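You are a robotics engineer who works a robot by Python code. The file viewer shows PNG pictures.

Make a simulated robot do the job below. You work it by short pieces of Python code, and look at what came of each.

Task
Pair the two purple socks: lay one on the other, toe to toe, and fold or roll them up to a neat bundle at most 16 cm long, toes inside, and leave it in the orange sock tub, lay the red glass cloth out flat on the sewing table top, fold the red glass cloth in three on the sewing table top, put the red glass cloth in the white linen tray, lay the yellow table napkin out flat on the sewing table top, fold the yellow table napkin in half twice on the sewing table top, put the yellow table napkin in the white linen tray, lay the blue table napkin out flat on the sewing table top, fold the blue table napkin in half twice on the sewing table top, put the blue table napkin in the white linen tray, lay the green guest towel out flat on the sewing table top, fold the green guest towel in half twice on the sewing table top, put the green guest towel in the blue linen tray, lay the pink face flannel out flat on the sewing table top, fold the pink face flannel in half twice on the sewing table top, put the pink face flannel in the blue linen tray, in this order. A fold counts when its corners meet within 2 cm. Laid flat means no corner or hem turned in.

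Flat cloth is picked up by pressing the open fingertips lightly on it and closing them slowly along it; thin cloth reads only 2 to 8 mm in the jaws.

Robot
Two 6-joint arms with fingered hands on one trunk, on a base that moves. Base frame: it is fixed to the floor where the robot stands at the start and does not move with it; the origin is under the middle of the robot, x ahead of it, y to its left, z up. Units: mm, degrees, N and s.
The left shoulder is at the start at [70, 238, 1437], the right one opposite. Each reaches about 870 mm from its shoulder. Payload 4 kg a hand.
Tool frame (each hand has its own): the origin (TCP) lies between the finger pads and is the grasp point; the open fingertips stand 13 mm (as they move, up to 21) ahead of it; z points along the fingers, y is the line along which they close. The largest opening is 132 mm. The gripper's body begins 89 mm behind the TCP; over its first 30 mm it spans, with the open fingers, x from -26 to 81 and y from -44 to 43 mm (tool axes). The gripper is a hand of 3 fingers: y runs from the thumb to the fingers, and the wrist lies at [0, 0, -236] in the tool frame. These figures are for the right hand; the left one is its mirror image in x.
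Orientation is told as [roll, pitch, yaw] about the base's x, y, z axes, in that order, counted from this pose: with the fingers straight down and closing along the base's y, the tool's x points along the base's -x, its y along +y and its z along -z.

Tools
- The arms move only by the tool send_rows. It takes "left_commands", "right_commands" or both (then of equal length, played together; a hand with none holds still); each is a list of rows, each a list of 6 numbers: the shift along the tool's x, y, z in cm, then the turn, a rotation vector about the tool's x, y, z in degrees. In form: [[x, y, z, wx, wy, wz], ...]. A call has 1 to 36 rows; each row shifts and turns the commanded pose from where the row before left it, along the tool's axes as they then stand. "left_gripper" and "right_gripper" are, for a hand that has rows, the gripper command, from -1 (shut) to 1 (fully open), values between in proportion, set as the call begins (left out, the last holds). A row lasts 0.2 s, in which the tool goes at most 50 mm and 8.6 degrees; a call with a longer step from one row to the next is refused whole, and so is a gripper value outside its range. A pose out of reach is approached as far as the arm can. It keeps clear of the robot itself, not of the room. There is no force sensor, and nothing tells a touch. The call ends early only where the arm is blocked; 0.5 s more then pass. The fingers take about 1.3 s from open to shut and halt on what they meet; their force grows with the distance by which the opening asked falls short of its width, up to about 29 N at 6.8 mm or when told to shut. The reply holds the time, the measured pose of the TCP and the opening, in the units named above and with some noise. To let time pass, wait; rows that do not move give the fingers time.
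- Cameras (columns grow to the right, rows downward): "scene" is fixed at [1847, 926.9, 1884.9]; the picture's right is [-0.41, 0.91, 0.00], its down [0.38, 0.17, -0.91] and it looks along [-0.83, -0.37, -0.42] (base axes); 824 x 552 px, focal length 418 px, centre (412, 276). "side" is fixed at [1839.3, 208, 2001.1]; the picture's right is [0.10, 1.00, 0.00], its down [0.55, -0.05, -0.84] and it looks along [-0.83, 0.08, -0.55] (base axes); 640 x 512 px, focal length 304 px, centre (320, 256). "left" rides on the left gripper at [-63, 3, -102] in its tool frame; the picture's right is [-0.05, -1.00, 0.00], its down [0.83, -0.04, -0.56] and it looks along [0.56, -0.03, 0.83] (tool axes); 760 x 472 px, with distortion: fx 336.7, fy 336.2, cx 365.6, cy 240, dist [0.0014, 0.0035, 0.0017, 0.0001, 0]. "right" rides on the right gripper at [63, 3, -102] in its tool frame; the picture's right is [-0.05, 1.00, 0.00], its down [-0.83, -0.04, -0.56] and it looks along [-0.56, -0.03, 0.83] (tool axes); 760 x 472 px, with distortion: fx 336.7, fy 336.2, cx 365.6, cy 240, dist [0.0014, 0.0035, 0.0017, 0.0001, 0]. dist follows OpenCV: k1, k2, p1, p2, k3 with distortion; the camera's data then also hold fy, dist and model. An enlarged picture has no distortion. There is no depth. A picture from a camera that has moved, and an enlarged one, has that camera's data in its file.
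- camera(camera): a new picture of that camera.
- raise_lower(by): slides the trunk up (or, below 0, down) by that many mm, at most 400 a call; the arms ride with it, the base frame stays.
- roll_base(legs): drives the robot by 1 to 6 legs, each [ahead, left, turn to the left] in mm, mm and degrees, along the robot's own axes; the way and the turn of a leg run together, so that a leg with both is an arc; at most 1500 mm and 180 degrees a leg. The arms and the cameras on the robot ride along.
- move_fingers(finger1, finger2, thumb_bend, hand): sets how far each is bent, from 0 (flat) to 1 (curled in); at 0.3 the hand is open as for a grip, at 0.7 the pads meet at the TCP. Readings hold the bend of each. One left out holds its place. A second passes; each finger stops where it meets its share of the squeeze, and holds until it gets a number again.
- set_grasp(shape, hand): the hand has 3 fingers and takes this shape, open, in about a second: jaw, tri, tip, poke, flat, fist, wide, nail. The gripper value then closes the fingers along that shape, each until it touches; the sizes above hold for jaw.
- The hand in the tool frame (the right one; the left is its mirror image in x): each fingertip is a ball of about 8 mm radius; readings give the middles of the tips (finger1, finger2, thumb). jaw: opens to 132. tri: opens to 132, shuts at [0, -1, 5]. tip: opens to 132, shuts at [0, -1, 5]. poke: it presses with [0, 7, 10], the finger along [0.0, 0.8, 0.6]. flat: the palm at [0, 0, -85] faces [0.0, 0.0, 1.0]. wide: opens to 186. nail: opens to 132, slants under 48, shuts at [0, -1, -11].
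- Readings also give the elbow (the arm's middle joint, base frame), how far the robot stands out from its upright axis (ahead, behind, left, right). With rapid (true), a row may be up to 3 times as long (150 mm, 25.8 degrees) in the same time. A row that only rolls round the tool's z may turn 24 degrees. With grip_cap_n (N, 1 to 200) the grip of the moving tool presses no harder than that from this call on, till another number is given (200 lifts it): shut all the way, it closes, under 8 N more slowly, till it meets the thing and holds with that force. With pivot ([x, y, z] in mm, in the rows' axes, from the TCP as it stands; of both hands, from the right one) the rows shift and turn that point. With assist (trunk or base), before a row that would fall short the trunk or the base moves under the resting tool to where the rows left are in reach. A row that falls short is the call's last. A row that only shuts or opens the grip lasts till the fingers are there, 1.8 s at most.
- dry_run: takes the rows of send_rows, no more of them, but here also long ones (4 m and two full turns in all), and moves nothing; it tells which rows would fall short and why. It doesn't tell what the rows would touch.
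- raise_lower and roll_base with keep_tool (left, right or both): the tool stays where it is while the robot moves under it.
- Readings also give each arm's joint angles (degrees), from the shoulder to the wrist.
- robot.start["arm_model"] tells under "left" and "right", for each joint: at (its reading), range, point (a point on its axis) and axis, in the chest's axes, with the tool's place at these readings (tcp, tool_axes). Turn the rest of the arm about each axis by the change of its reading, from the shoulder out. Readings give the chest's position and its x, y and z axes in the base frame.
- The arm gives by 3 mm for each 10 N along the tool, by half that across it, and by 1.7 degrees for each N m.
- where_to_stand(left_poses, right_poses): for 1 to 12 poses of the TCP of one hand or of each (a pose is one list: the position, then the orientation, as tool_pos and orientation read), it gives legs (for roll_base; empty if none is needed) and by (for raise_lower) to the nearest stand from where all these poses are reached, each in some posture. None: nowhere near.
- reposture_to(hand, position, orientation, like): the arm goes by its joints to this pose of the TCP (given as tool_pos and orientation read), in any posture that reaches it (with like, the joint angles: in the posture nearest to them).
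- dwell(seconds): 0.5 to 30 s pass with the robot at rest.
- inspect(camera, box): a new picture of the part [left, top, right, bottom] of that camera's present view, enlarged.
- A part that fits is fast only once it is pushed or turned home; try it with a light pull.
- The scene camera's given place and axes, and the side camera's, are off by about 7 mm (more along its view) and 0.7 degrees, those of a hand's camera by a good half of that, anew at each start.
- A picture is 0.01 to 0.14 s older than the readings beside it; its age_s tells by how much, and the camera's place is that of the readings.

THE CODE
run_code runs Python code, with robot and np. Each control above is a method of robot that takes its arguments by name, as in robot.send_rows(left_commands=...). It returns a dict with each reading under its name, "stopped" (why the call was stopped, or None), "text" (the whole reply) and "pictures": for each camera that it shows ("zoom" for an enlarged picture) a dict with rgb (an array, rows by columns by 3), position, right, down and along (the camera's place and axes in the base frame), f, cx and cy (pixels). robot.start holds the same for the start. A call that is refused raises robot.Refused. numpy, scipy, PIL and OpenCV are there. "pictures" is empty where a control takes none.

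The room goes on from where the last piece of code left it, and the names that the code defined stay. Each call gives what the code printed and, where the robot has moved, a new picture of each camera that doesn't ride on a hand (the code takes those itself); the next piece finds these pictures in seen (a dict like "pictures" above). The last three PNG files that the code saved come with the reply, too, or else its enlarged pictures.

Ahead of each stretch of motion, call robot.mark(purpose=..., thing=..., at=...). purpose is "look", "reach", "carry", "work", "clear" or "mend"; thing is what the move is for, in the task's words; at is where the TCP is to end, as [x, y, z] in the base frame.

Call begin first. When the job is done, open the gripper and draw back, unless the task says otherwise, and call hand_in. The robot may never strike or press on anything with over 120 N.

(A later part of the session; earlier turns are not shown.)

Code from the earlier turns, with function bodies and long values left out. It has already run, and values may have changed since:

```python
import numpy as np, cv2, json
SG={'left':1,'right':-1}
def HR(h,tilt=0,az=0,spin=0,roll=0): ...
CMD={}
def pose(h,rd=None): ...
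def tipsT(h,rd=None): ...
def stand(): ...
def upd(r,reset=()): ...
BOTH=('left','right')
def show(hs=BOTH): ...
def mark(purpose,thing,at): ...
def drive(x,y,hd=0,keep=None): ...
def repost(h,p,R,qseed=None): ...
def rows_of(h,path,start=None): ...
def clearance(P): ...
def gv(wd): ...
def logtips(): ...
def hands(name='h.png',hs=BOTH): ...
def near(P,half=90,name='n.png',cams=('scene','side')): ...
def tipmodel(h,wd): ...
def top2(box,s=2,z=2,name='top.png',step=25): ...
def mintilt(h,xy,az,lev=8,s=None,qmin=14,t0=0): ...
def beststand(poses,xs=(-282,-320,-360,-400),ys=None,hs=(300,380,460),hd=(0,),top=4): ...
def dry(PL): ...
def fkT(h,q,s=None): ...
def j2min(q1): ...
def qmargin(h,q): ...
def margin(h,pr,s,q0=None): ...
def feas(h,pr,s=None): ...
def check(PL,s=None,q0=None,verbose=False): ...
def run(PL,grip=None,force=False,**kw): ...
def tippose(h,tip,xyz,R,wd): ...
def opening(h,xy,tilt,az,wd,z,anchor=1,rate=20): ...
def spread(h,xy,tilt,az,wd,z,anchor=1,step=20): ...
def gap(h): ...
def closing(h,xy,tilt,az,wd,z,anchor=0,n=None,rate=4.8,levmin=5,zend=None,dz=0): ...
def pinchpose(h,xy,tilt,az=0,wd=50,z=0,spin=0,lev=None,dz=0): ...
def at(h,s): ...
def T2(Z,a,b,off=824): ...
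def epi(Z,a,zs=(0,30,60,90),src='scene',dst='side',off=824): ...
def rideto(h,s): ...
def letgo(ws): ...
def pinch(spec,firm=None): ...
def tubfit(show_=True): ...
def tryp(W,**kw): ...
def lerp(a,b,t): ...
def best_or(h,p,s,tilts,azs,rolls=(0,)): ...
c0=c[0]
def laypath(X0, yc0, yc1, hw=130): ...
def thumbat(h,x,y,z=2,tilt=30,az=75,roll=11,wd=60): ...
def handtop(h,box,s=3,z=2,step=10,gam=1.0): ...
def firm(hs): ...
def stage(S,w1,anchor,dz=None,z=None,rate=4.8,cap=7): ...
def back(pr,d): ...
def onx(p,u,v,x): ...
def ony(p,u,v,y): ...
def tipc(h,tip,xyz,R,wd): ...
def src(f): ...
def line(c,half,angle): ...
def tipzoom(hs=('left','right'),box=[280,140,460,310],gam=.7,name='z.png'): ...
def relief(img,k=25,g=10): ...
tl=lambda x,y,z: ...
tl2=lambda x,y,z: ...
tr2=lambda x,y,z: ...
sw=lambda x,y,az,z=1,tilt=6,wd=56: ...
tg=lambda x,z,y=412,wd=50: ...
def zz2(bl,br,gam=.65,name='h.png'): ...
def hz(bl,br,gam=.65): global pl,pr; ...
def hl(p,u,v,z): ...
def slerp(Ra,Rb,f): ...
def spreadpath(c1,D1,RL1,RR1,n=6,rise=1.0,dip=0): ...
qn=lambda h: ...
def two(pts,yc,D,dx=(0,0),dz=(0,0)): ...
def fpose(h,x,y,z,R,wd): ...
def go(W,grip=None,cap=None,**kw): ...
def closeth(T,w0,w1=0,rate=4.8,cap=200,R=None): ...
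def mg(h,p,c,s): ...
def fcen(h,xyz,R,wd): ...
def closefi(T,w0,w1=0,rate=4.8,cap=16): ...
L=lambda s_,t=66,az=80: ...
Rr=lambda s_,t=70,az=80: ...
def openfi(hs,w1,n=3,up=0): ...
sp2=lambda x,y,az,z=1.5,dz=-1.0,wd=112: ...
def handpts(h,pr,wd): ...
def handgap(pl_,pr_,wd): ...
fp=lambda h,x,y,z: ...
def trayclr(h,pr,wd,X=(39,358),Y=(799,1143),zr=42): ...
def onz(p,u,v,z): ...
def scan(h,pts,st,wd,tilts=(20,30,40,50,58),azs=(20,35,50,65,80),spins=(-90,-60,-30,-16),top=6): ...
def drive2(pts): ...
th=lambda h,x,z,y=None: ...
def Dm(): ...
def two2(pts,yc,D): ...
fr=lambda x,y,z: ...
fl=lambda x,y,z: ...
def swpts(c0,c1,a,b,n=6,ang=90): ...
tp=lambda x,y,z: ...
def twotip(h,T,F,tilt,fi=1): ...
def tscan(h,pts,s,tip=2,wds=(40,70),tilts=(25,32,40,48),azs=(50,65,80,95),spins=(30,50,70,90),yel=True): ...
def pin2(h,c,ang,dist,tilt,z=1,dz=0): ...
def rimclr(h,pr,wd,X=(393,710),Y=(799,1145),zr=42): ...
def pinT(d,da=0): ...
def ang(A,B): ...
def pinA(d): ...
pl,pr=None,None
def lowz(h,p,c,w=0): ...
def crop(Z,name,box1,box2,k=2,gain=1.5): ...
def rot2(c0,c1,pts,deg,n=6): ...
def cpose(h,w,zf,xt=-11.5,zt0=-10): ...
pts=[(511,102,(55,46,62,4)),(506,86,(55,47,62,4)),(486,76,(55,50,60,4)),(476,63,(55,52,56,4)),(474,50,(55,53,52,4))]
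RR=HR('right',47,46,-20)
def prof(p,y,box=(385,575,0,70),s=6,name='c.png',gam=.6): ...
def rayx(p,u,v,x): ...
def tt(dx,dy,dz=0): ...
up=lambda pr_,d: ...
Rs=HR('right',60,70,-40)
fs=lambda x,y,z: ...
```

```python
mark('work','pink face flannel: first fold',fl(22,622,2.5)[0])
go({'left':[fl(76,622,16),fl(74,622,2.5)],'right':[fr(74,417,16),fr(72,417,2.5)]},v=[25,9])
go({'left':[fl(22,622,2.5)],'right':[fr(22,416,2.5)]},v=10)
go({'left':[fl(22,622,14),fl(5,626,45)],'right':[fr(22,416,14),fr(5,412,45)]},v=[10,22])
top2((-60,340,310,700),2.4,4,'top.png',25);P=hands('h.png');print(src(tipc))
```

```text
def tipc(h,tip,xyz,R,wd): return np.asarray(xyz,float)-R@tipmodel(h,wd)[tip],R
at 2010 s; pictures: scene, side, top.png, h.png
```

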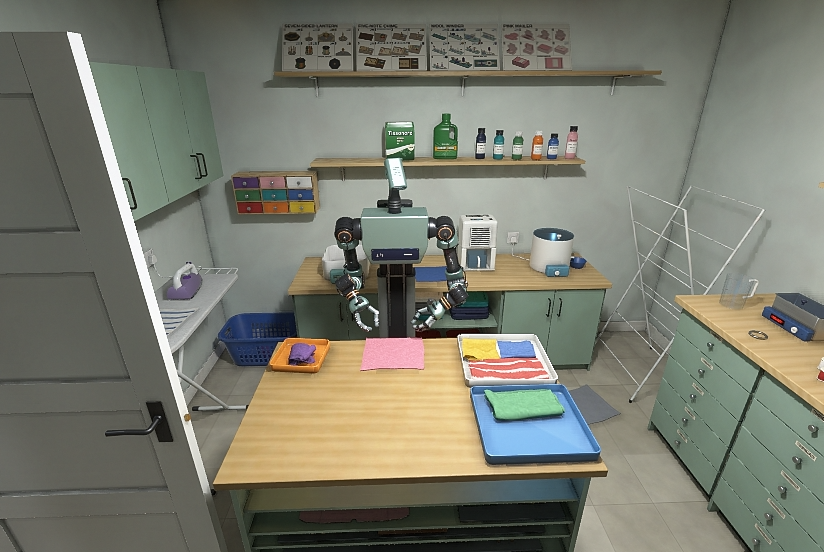

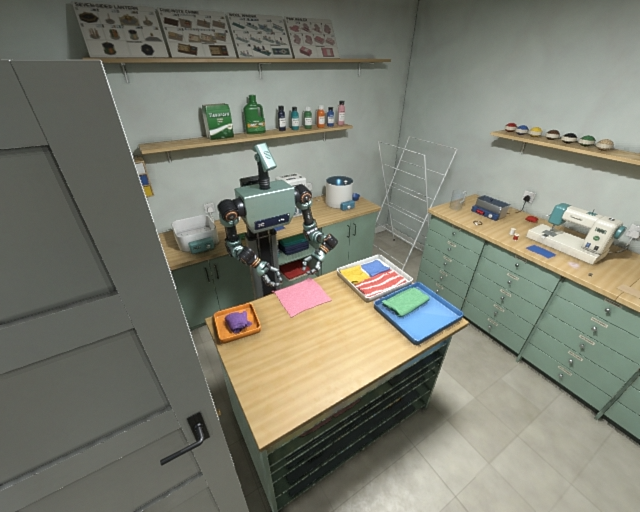

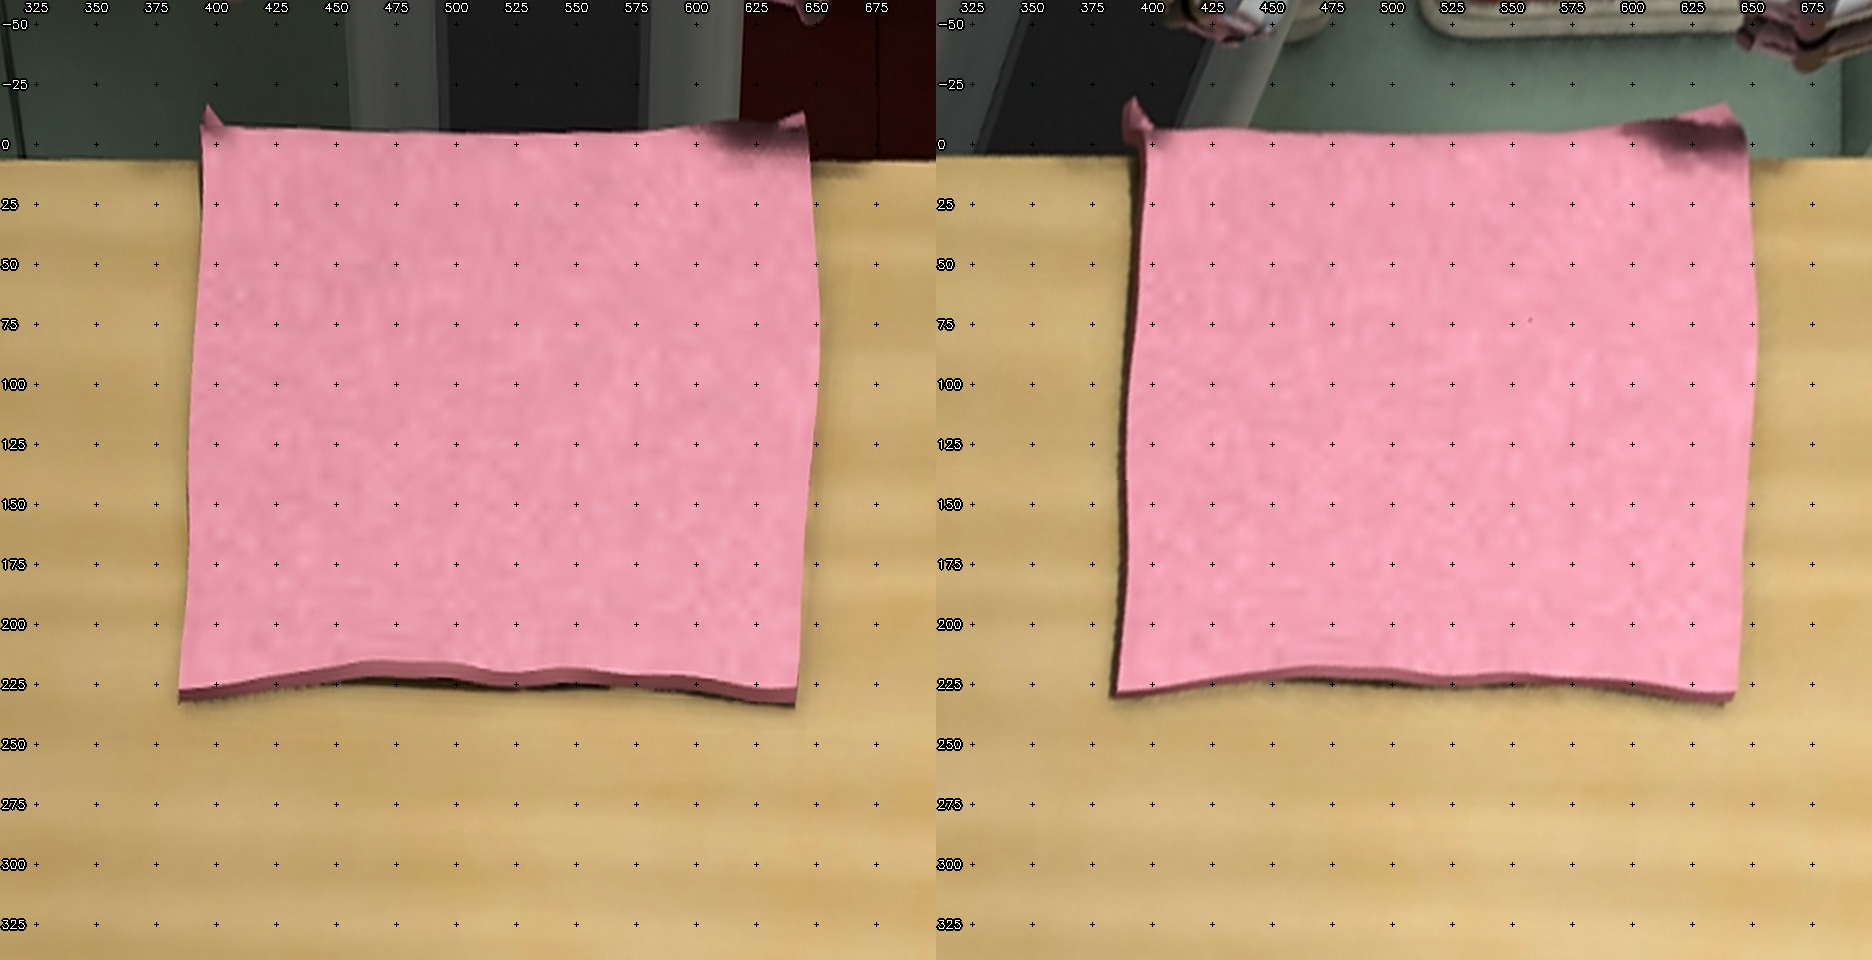

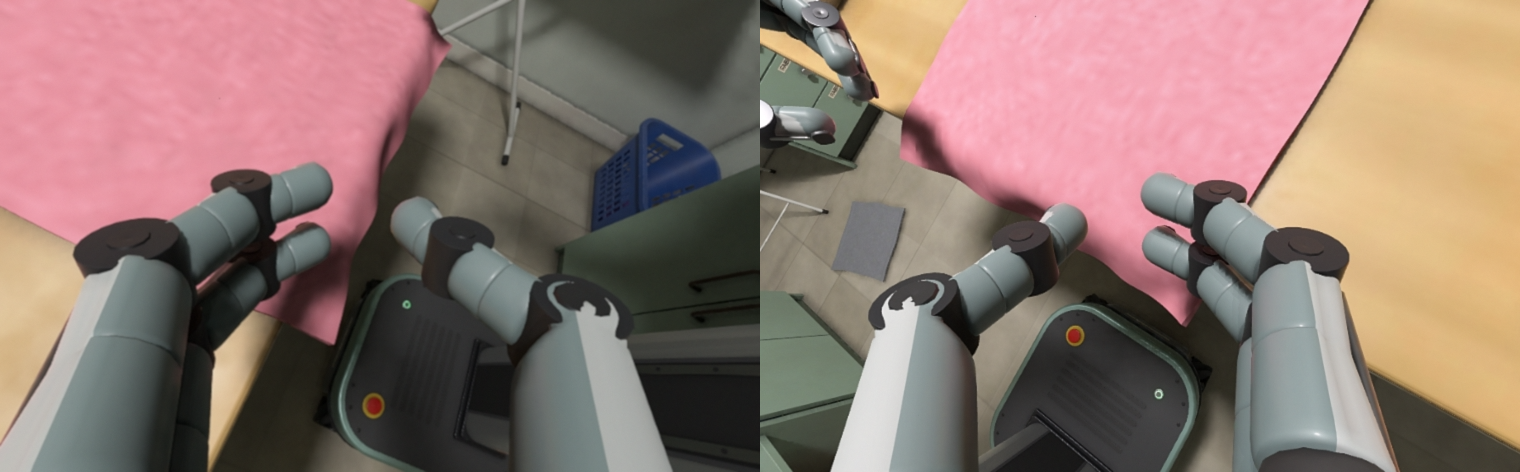

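```python
Y={'left':629,'right':412};wd=72;Rh={h:HR(h,60,76,62,8) for h in BOTH}
path=[(-72,10),(-66,-10),(-58,-30),(-42,-46),(-22,-48),(-9.5,-42),(-9,-28),(-11,-14),(-13,-6)]
W={h:[th(h,x,z) for x,z in path] for h in BOTH}
mark('reach','pink face flannel near corners',W['left'][-1][0])
go(W,grip={h:wd for h in BOTH},v=[30,22,20,18,15,12,10,9,8])
print(tipsT('left').round(0),tipsT('right').round(0))
P=hands('h.png');Z=near([[-15,640,0],[-15,400,0]],60,'n.png')
```

```text
[[ 16. 591.  70.]
 [ 37. 602.  63.]
 [-13. 627.  -6.]] [[ 16. 447.  71.]
 [ 36. 438.  65.]
 [-16. 411.  -3.]]
at 2016 s; pictures: scene, side, h.png, n.png
```

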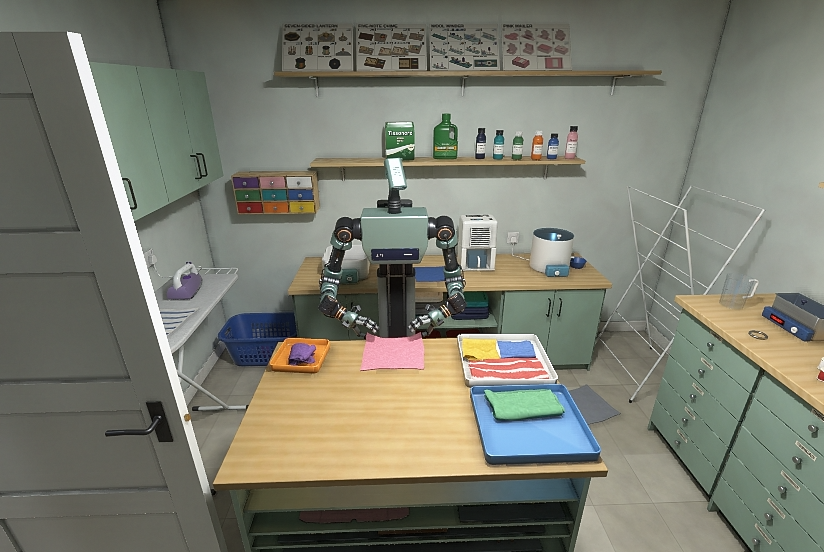

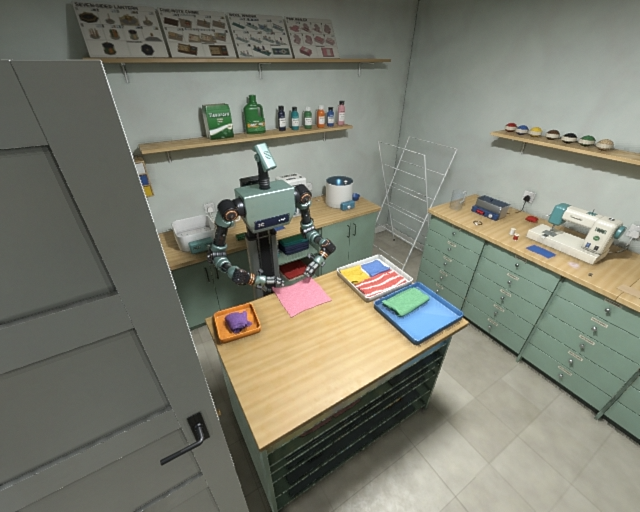

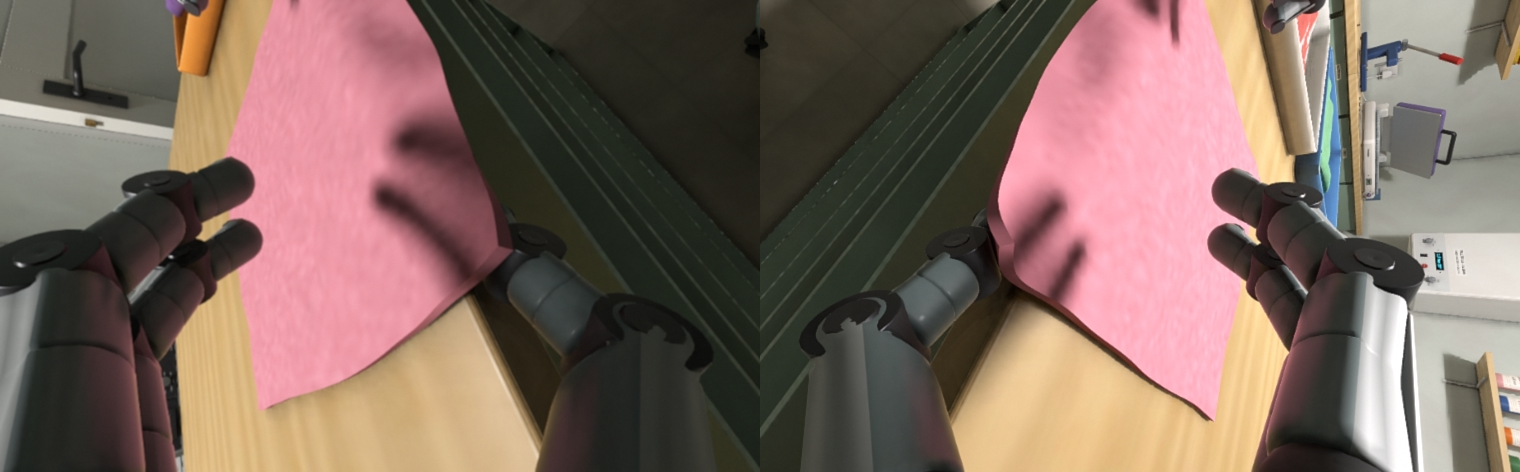

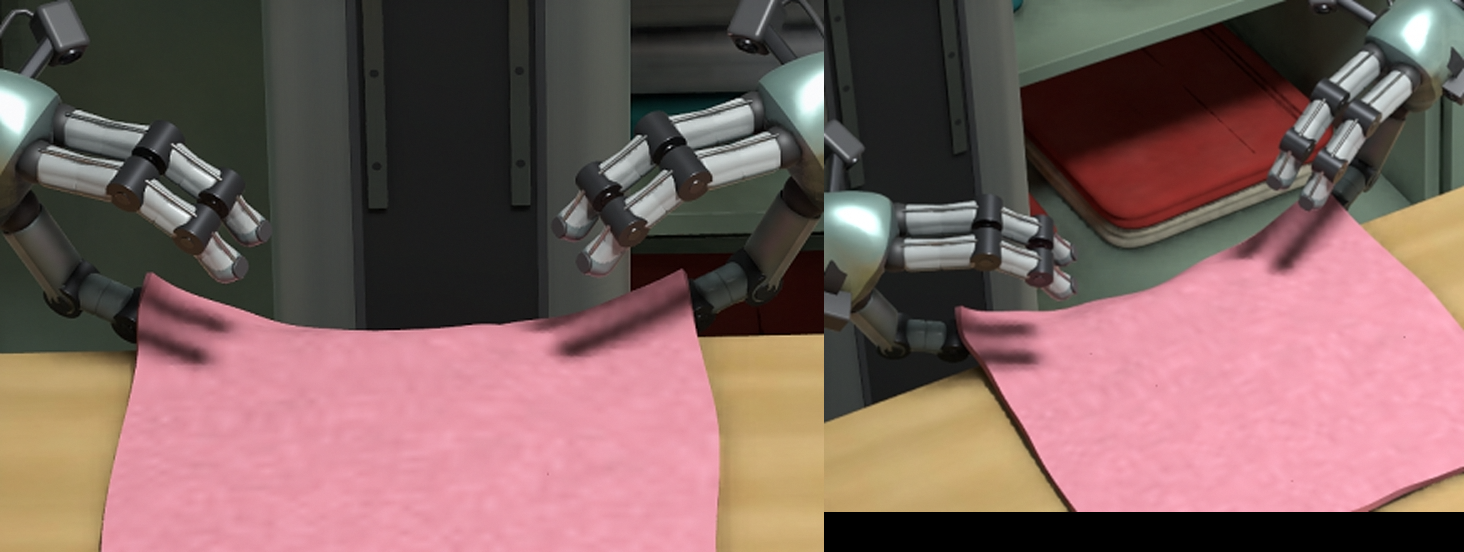

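```python
closeth({'left':[-14,629,-4],'right':[-12,412,-5]},72,cap=16)
pL,pR=CMD['left'][0],CMD['right'][0];print(pL,pR)
yc=(pL[1]+pR[1])/2;D=pL[1]-pR[1]
W={'left':[],'right':[]}
arc=[(-2,30,(60,76,50,6),0,0),(25,70,(58,74,24,0),-1,-1),(70,98,(56,72,-10,0),-3,-2),(120,98,(55,70,-42,0),-5,-3),(163,74,(54,68,-66,0),-6,-4),(190,48,(53,66,-78,0),-7,-4)]
for x,z,a,dy,dD in arc:
    w=two([(x,z,a)],yc+dy,D+dD)
    for h in BOTH: W[h]+=w[h]
mark('work','pink face flannel: first fold',[203,yc-7+D/2,31])
go(W,v=[14,20,24,24,20,14])
print(gap('left'),gap('right'))
top2((-20,340,310,700),2.4,4,'top.png',25);Z=near([[210,640,20],[210,390,20]],60,'n.png');P=hands('h.png')
```

```text
{'left': array([13.5, 17.5]), 'right': array([16.4, 22.1])}
[-12.  630.    3.8] [-10.  411.    2.8]
[10.9 12.7] [12.8 13.3]
at 2025 s; pictures: scene, side, top.png, n.png, h.png
```

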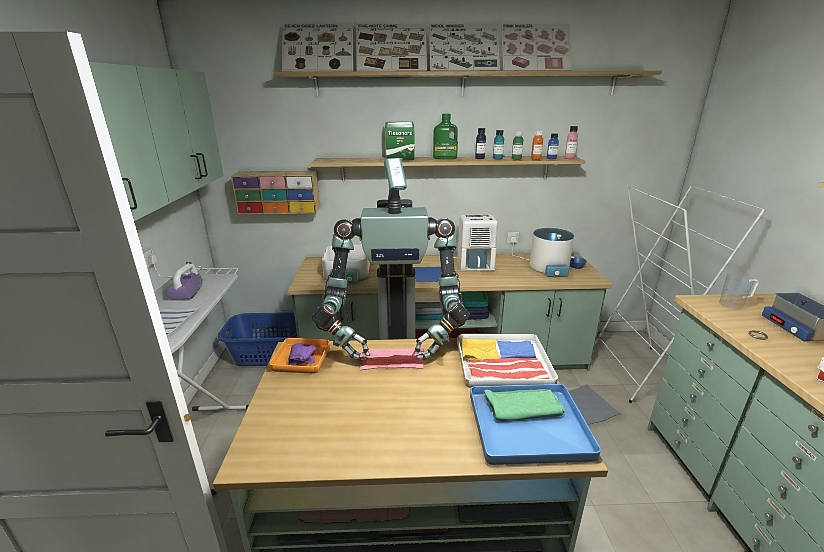

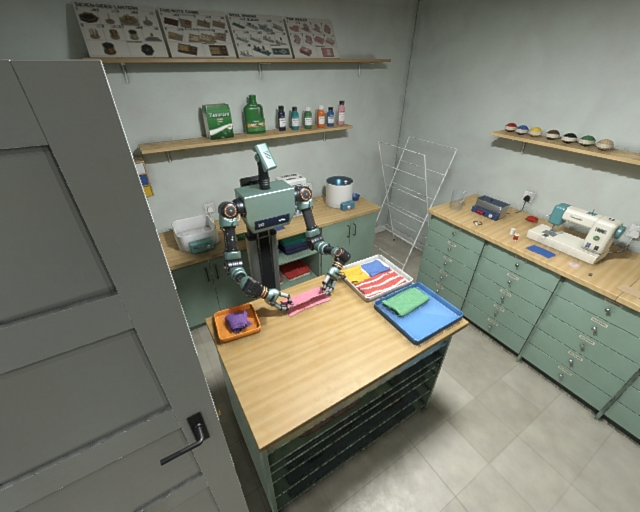

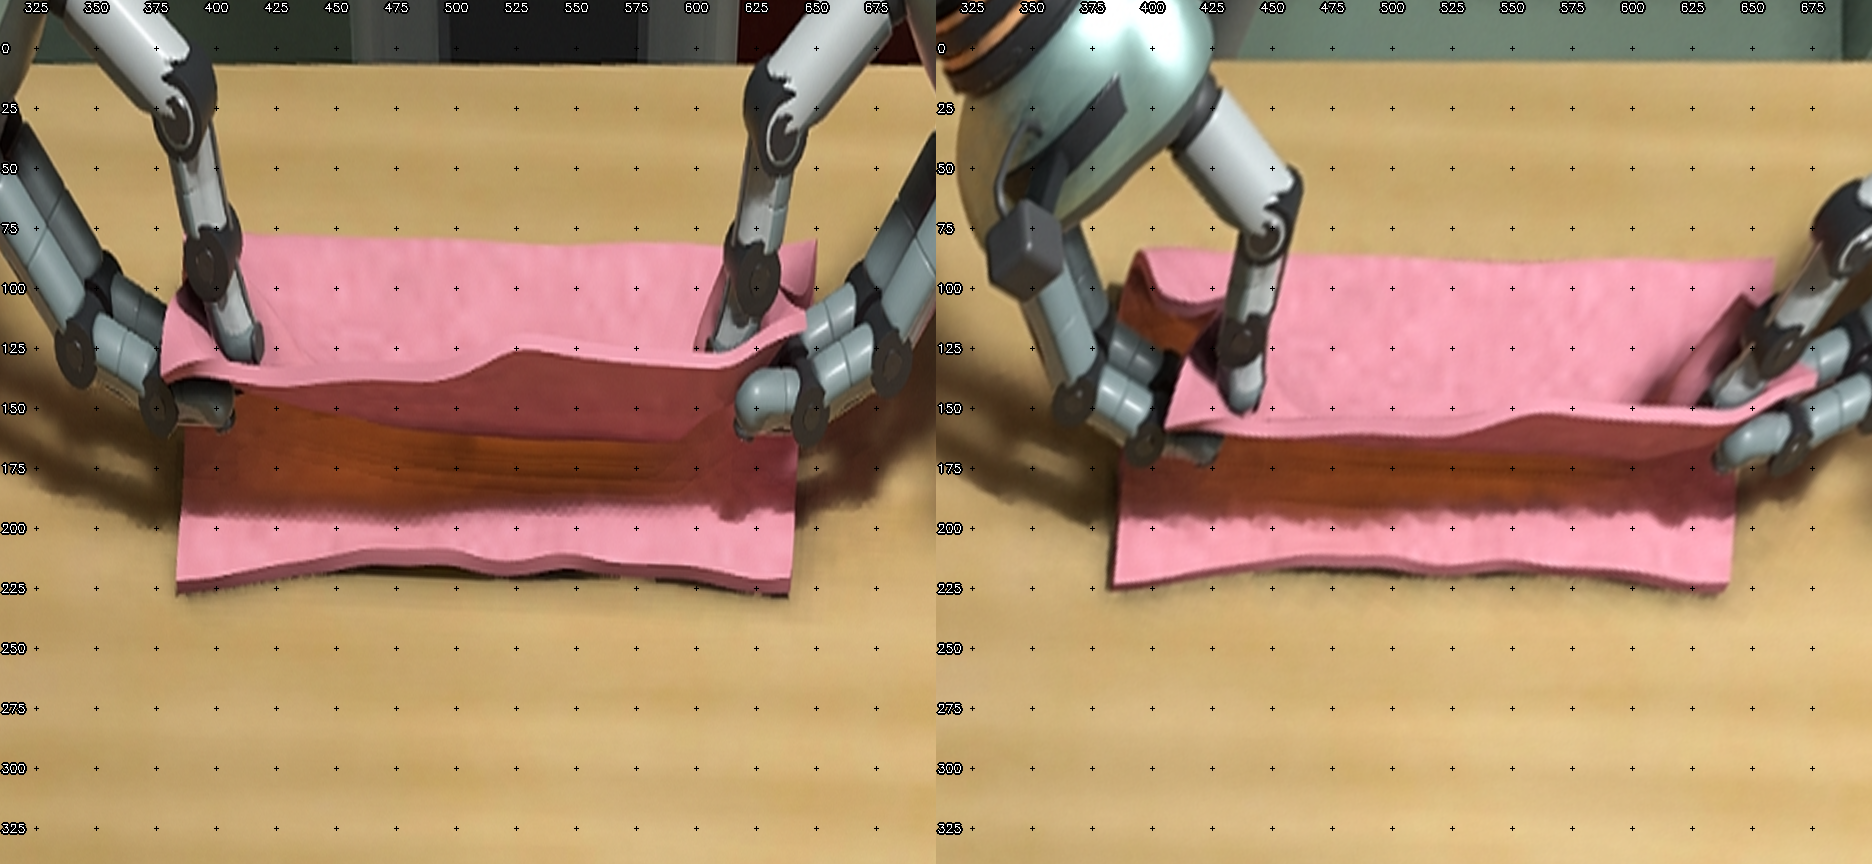

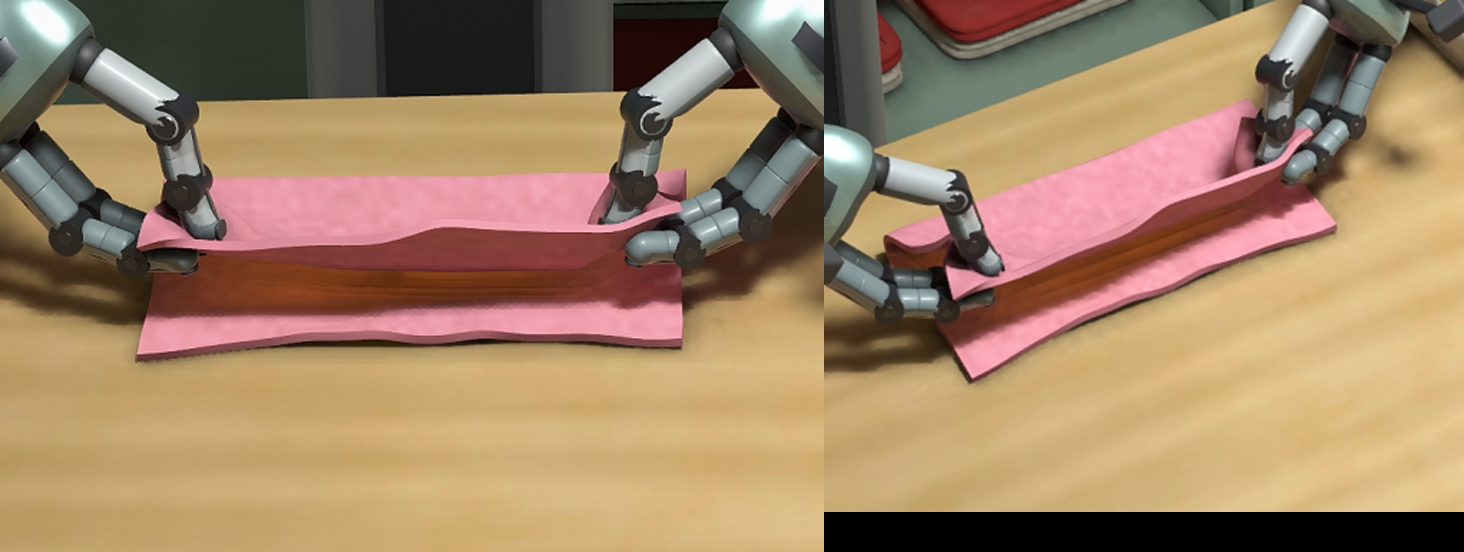

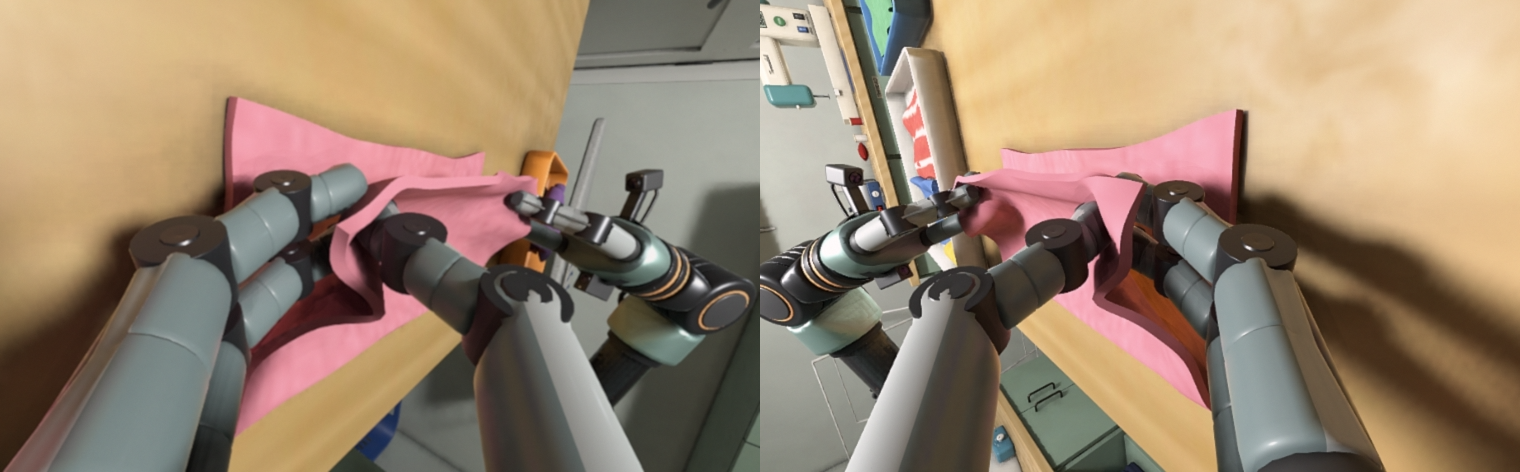

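```python
print('heldR',T2(Z,(139,246),(951,298)),'heldL',T2(Z,(680,207),(1311,131)),'lowR',T2(Z,(137,355),(972,378)),'lowL',T2(Z,(681,341),(1335,228)))
print(pose('left')[0],pose('right')[0],tipsT('left').round(0),tipsT('right').round(0))
print(T2(Z,(685,170),(1252,100)))
```

```text
heldR (array([200. , 385. ,  48.6]), [0.4, 0.4]) heldL (array([192.4, 640. ,  57.9]), [0.1, 0.1]) lowR (array([224.5, 383.8,   5.1]), [0.1, 0.1]) lowL (array([224.1, 638.6,   3.5]), [0.9, 0.9])
[189.5 618.5  47.3] [188.2 407.   48.5] [[202. 621.  41.]
 [180. 615.  35.]
 [191. 612.  48.]] [[201. 405.  43.]
 [179. 412.  38.]
 [190. 415.  52.]]
(array([111.3, 647.8,  23.7]), [0.4, 0.4])
at 2025 s; pictures: none, as the robot has not moved
```

```python
pL,pR=CMD['left'][0],CMD['right'][0];yc=(pL[1]+pR[1])/2-1;D=pL[1]-pR[1]
go(two([(200,38,(52,66,-81,0)),(205,30,(51,66,-83,0))],yc,D,dx=(1.5,1)),v=8)
mark('clear','pink face flannel',[195,yc+D/2+60,50])
openfi(BOTH,28)
W={}
for h in BOTH:
    p,R=CMD[h];s=SG[h]
    W[h]=[(p+[-1,s*18,1],R),(p+[-3,s*42,5],R),(p+[-10,s*58,35],slerp(R,HR(h,55,72,-50),.5))]
go(W,v=[8,12,20])
top2((40,340,280,700),2.6,6,'top.png',25);Z=near([[170,640,10],[170,390,10]],65,'n.png');P=hands('h.png')
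```

```text
at 2029 s; pictures: scene, side, n.png, h.png
```

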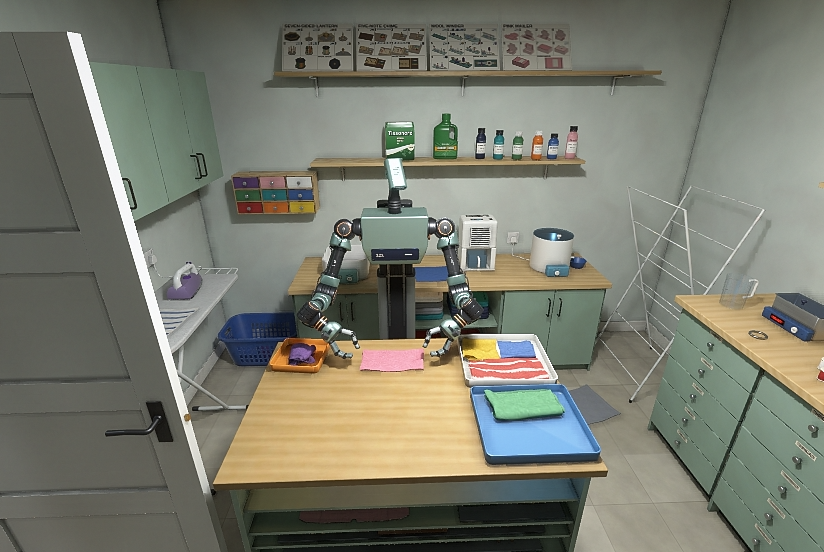

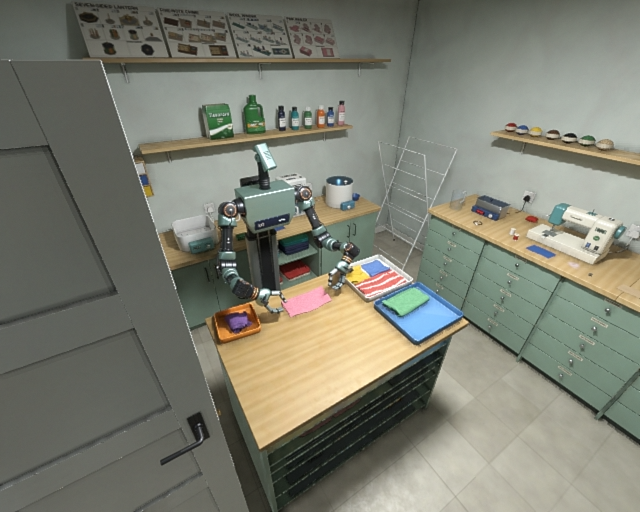

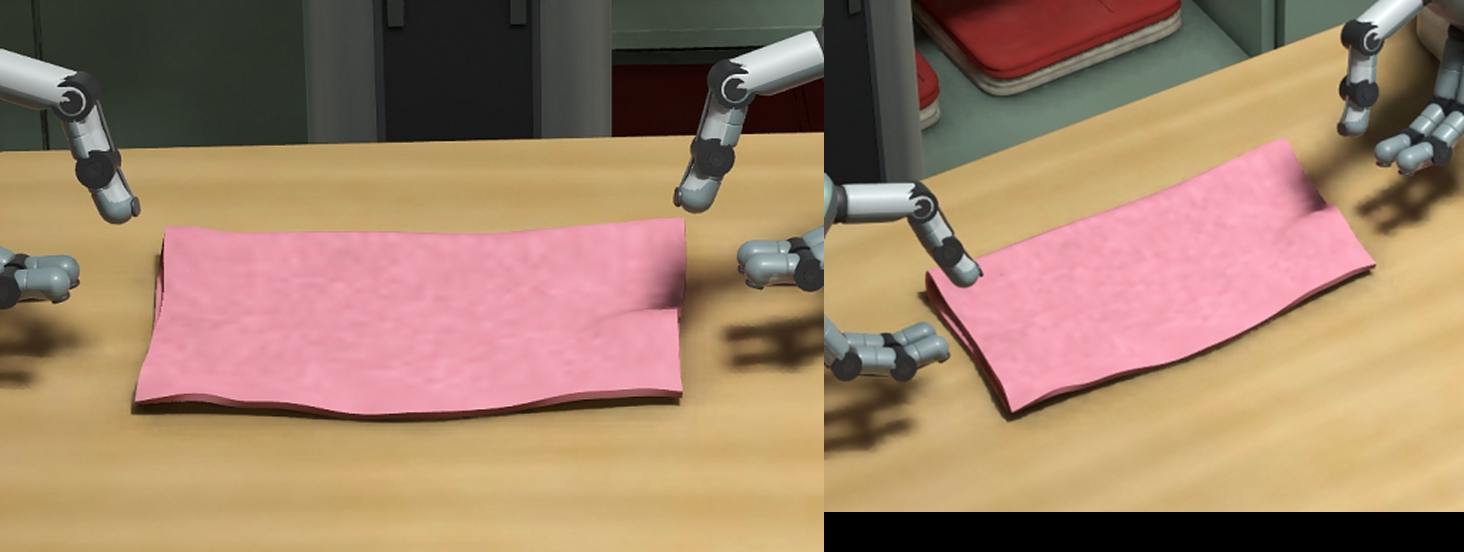

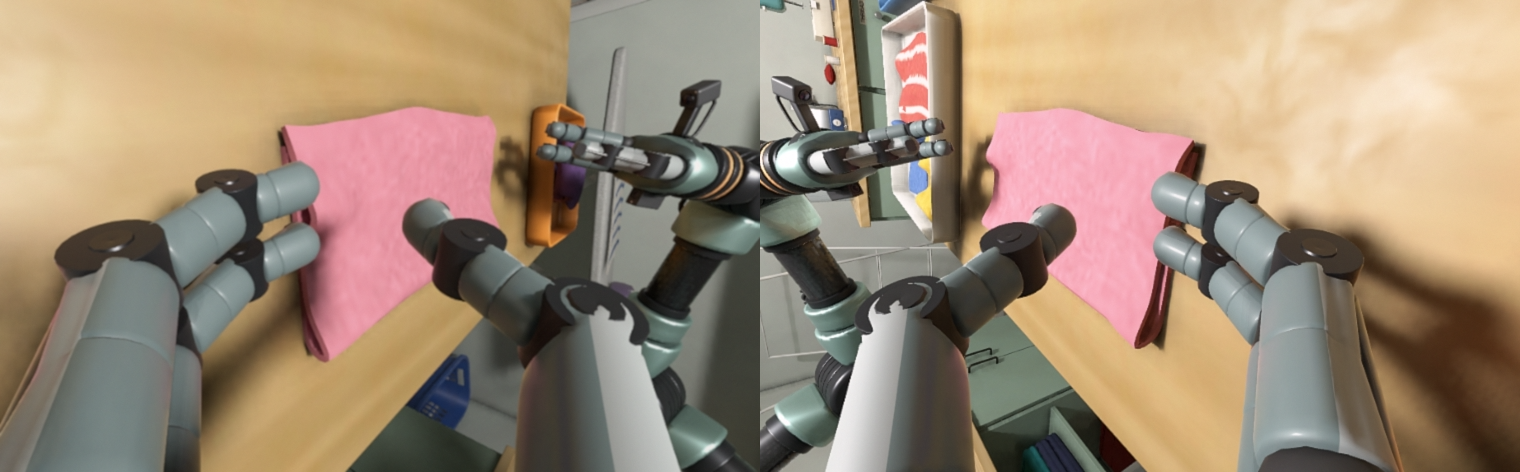

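```python
print('topR',T2(Z,(137,402),(1011,411)),'topL',T2(Z,(682,391),(1374,264)),'loopR',T2(Z,(165,228),(927,272)),'loopL',T2(Z,(684,219),(1284,140)))
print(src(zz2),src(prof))
hz((240,90,360,210),(380,100,500,220))
top2((40,340,290,700),2.4,8,'top.png',25)
```

```text
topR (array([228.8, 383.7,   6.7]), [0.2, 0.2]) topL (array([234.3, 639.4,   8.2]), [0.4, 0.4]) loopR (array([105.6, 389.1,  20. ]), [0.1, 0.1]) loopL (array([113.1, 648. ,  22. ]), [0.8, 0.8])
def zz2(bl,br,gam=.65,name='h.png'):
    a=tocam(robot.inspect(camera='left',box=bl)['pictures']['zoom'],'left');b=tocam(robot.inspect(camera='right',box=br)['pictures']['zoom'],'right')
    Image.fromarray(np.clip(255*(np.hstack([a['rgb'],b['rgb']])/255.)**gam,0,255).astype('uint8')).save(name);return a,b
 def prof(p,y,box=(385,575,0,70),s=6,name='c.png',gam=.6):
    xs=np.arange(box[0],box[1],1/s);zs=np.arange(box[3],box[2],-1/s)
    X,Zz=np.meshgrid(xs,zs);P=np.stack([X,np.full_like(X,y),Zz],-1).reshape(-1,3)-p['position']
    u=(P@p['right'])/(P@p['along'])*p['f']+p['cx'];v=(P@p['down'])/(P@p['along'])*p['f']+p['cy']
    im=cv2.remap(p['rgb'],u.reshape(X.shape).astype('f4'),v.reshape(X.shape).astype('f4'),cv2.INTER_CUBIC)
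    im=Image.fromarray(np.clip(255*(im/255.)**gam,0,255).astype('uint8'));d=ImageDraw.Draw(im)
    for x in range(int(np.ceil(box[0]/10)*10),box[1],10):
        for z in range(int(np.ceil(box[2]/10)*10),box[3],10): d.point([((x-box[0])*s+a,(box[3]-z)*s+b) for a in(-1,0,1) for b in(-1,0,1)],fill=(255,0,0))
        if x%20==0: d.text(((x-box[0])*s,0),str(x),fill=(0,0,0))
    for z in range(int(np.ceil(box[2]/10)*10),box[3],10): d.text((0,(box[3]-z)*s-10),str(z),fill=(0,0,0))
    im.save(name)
at 2029 s; pictures: h.png, top.png
```

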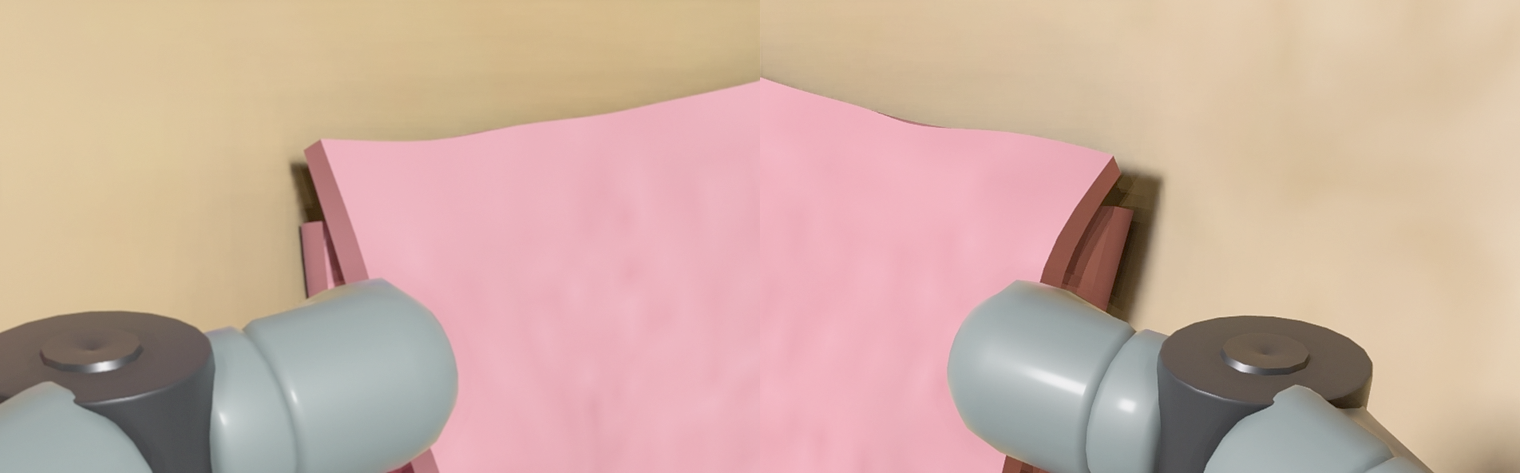

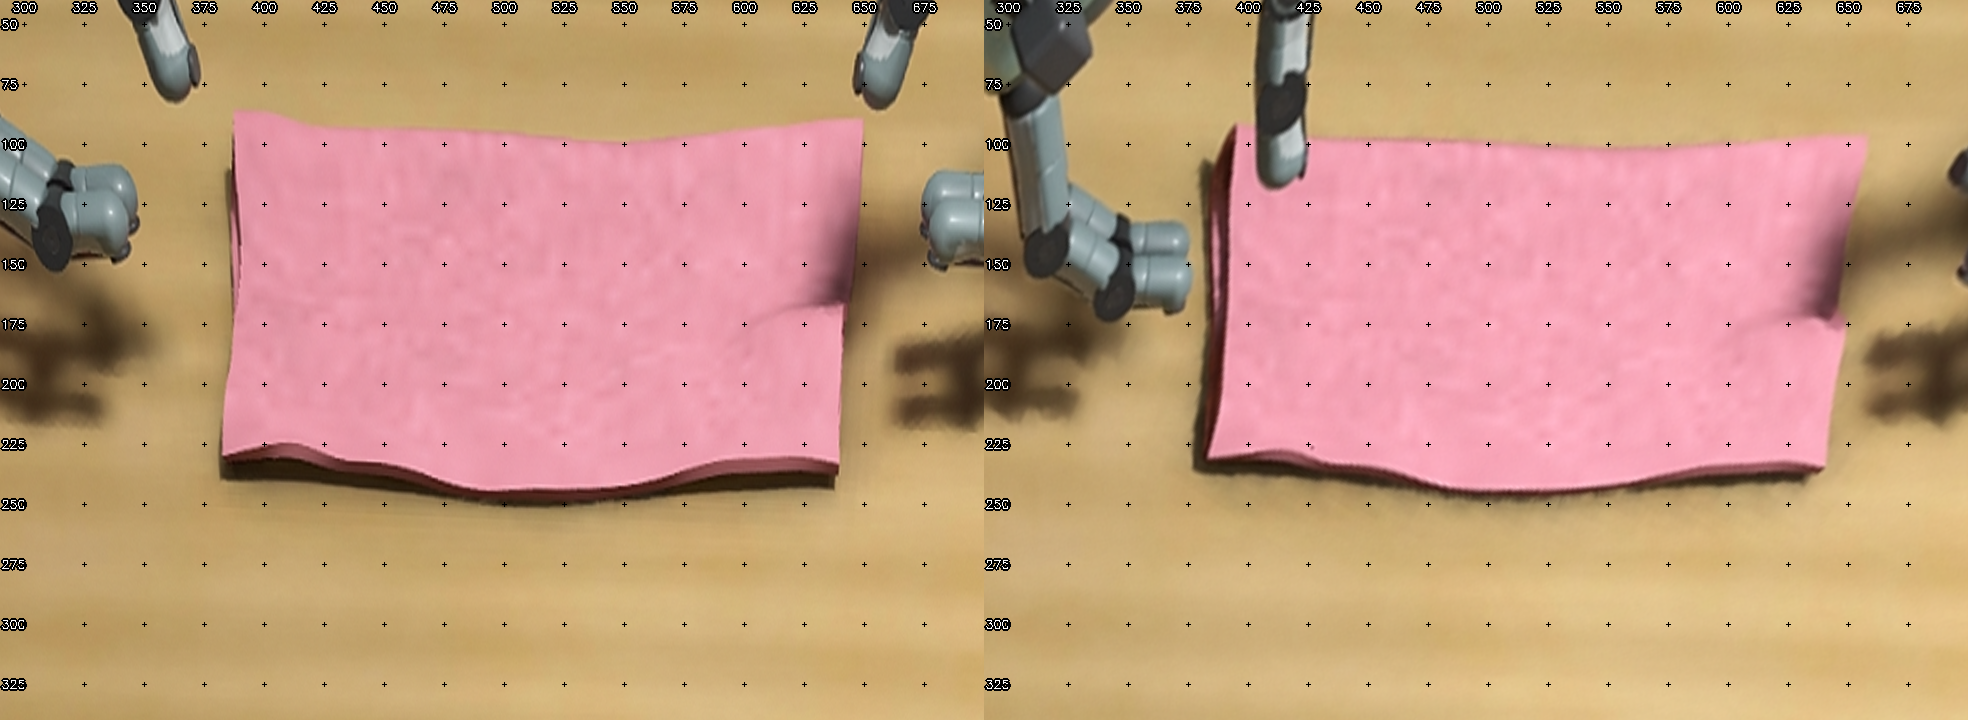

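```python
print(onz(pl,(322,140),8),onz(pl,(322,222),4),onz(pr,(1113-760,157),8),onz(pr,(1103-760,206),4))
c0=np.array([168,513.]);pts={'left':(190,590),'right':(165,436)}
for bx in (-390,-440,-470):
  for c1 in ((100,534),(100,550),(130,540)):
    o=rot2(c0,c1,pts,95,4);s=(bx,534,0,418)
    for aL,aR in (((56,80,-16),(56,82,-16)),((60,72,-16),(56,70,-16))):
        mL=[round(margin('left',tippose('left',1,[*p,5],HR('left',*aL),20),s,qn('left'))) for p in o['left']]
        mR=[round(margin('right',tippose('right',1,[*p,5],HR('right',*aR),20),s,qn('right'))) for p in o['right']]
        print(bx,c1,aL,mL,mR,o['left'][-1].round(),o['right'][-1].round())
for bx in (-390,-440,-470):
    s=(bx,534,0,418)
    print(bx,[round(margin('left',tipc('left',2,[x,534+44,z],HR('left',60,76,62,8),72),s,qn('left'))) for x,z in ((-72,10),(-42,-46),(-13,-6))],[mg('left',(x,534+44,z),a,s) for x,z,a in ((25,70,(58,74,24)),(70,98,(56,72,-10)),(120,98,(55,70,-42)),(200,38,(52,66,-81)))])
```

```text
Traceback (most recent call last):
  File "code772", line 1, in <module>
    print(onz(pl,(322,140),8),onz(pl,(322,222),4),onz(pr,(1113-760,157),8),onz(pr,(1103-760,206),4))
          ~~~^^^^^^^^^^^^^^^^
TypeError: onz() missing 1 required positional argument: 'z'
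at 2029 s; pictures: none, as the robot has not moved
```

```python
print(onz(pl,322,140,8),onz(pl,322,222,4),onz(pr,1113-760,157,8),onz(pr,1103-760,206,4))
c0=np.array([168,513.]);pts={'left':(190,590),'right':(165,436)}
for bx in (-390,-440,-470):
  for c1 in ((100,534),(100,550),(130,540)):
    o=rot2(c0,c1,pts,95,4);s=(bx,534,0,418)
    for aL,aR in (((56,80,-16),(56,82,-16)),((60,72,-16),(56,70,-16))):
        mL=[round(margin('left',tippose('left',1,[*p,5],HR('left',*aL),20),s,qn('left'))) for p in o['left']]
        mR=[round(margin('right',tippose('right',1,[*p,5],HR('right',*aR),20),s,qn('right'))) for p in o['right']]
        print(bx,c1,aL,mL,mR,o['left'][-1].round(),o['right'][-1].round())
for bx in (-390,-440,-470):
    s=(bx,534,0,418)
    print(bx,[round(margin('left',tipc('left',2,[x,534+44,z],HR('left',60,76,62,8),72),s,qn('left'))) for x,z in ((-72,10),(-42,-46),(-13,-6))],[mg('left',(x,534+44,z),a,s) for x,z,a in ((25,70,(58,74,24)),(70,98,(56,72,-10)),(120,98,(55,70,-42)),(200,38,(52,66,-81)))])
```

```text
[237.8 638.4   8. ] [228.2 637.8   4. ] [233.8 385.4   8. ] [227.2 388.7   4. ]
-390 (100, 534) (56, 80, -16) [23, 23, 22, 14, 0] [24, 25, 26, 17, 6] [ 21. 549.] [177. 538.]
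-390 (100, 534) (60, 72, -16) [21, 24, 22, 14, -1] [28, 26, 19, 10, -3] [ 21. 549.] [177. 538.]
-390 (100, 550) (56, 80, -16) [23, 24, 24, 20, 8] [24, 25, 24, 14, 2] [ 21. 565.] [177. 554.]
-390 (100, 550) (60, 72, -16) [21, 24, 24, 19, 8] [28, 25, 17, 6, -8] [ 21. 565.] [177. 554.]
-390 (130, 540) (56, 80, -16) [23, 23, 22, 16, 5] [24, 25, 26, 18, 9] [ 51. 555.] [207. 544.]
-390 (130, 540) (60, 72, -16) [21, 24, 23, 17, 5] [28, 26, 20, 11, 0] [ 51. 555.] [207. 544.]
-440 (100, 534) (56, 80, -16) [28, 25, 21, 15, 4] [26, 27, 29, 24, 13] [ 21. 549.] [177. 538.]
-440 (100, 534) (60, 72, -16) [25, 23, 21, 15, 3] [29, 29, 23, 15, 4] [ 21. 549.] [177. 538.]
-440 (100, 550) (56, 80, -16) [28, 26, 23, 19, 10] [26, 27, 29, 21, 10] [ 21. 565.] [177. 554.]
-440 (100, 550) (60, 72, -16) [25, 25, 24, 20, 10] [29, 28, 21, 12, 0] [ 21. 565.] [177. 554.]
-440 (130, 540) (56, 80, -16) [28, 26, 22, 17, 7] [26, 28, 26, 24, 18] [ 51. 555.] [207. 544.]
-440 (130, 540) (60, 72, -16) [25, 24, 22, 17, 7] [29, 29, 24, 17, 8] [ 51. 555.] [207. 544.]
-470 (100, 534) (56, 80, -16) [23, 27, 22, 15, 5] [28, 24, 22, 21, 19] [ 21. 549.] [177. 538.]
-470 (100, 534) (60, 72, -16) [28, 25, 21, 15, 5] [31, 31, 27, 19, 9] [ 21. 549.] [177. 538.]
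-470 (100, 550) (56, 80, -16) [23, 28, 25, 19, 11] [28, 24, 22, 21, 16] [ 21. 565.] [177. 554.]
-470 (100, 550) (60, 72, -16) [28, 27, 24, 20, 11] [31, 30, 25, 17, 5] [ 21. 565.] [177. 554.]
-470 (130, 540) (56, 80, -16) [23, 28, 24, 17, 9] [28, 22, 16, 12, 13] [ 51. 555.] [207. 544.]
-470 (130, 540) (60, 72, -16) [28, 26, 22, 17, 8] [31, 31, 28, 22, 14] [ 51. 555.] [207. 544.]
-390 [9, 13, 13] [14, 15, 14, 14]
-440 [12, 14, 14] [19, 16, 16, 19]
-470 [13, 15, 15] [19, 16, 19, 23]
at 2029 s; pictures: none, as the robot has not moved
```

```python
mark('work','pink face flannel: turn for second fold',fl(62,577,5)[0])
# raise a little on the way so the hands clear tub and tray while the base backs
go({'left':[fl(250,600,75)],'right':[fr(205,415,75)]},grip={h:20 for h in BOTH},v=30)
drive(-440,546,0)
for h in BOTH: CMD[h]=pose(h)
print(stand())
c0=np.array([168,513.]);pts={'left':(200,588),'right':(158,438)}
go({'left':[fl(*pts['left'],18),fl(*pts['left'],5)],'right':[fr(*pts['right'],20),fr(*pts['right'],5)]},v=[22,8])
print(tipsT('left').round(0),tipsT('right').round(0))
o=rot2(c0,(140,548),pts,90,8)
go({'left':[fl(*p,5) for p in o['left'][1:]],'right':[fr(*p,5) for p in o['right'][1:]]},v=11)
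top2((-40,400,310,700),2.6,8,'top.png',25);P=hands('h.png')
```

```text
(np.float64(-435.80842278274065), np.float64(548.2223623965189), -0.19000000000000128, np.float64(418.5999999999999))
[[209. 576.  34.]
 [200. 588.  15.]
 [170. 571.  33.]] [[175. 443.  32.]
 [159. 438.  16.]
 [147. 471.  34.]]
right rows 15 ikerr 0.0 clear 118 maxdq 2 min|q5| 68 margins [ 79.  -6.  48. 135.  39. 107.] q [ 23. -17.  79.  16. -68.  64.]
right hand would fall short: row 11, 12, 13, 14, 15 (row 11: the arm would meet the robot's body; short by 11.0 mm and 0.0 degrees; the last pose is in reach with the trunk moved by 200.0 mm; with assist the robot looks for a place from which the rows are in r
Traceback (most recent call last):
  File "code774", line 11, in <module>
    go({'left':[fl(*p,5) for p in o['left'][1:]],'right':[fr(*p,5) for p in o['right'][1:]]},v=11)
    ~~^^^^^^^^^^^^^^^^^^^^^^^^^^^^^^^^^^^^^^^^^^^^^^^^^^^^^^^^^^^^^^^^^^^^^^^^^^^^^^^^^^^^^^^^^^^^
  File "code504", line 2, in go
    g,PL=tryp(W,**kw);assert g,'not reachable'
                             ^
AssertionError: not reachable
at 2035 s; pictures: scene, side
```

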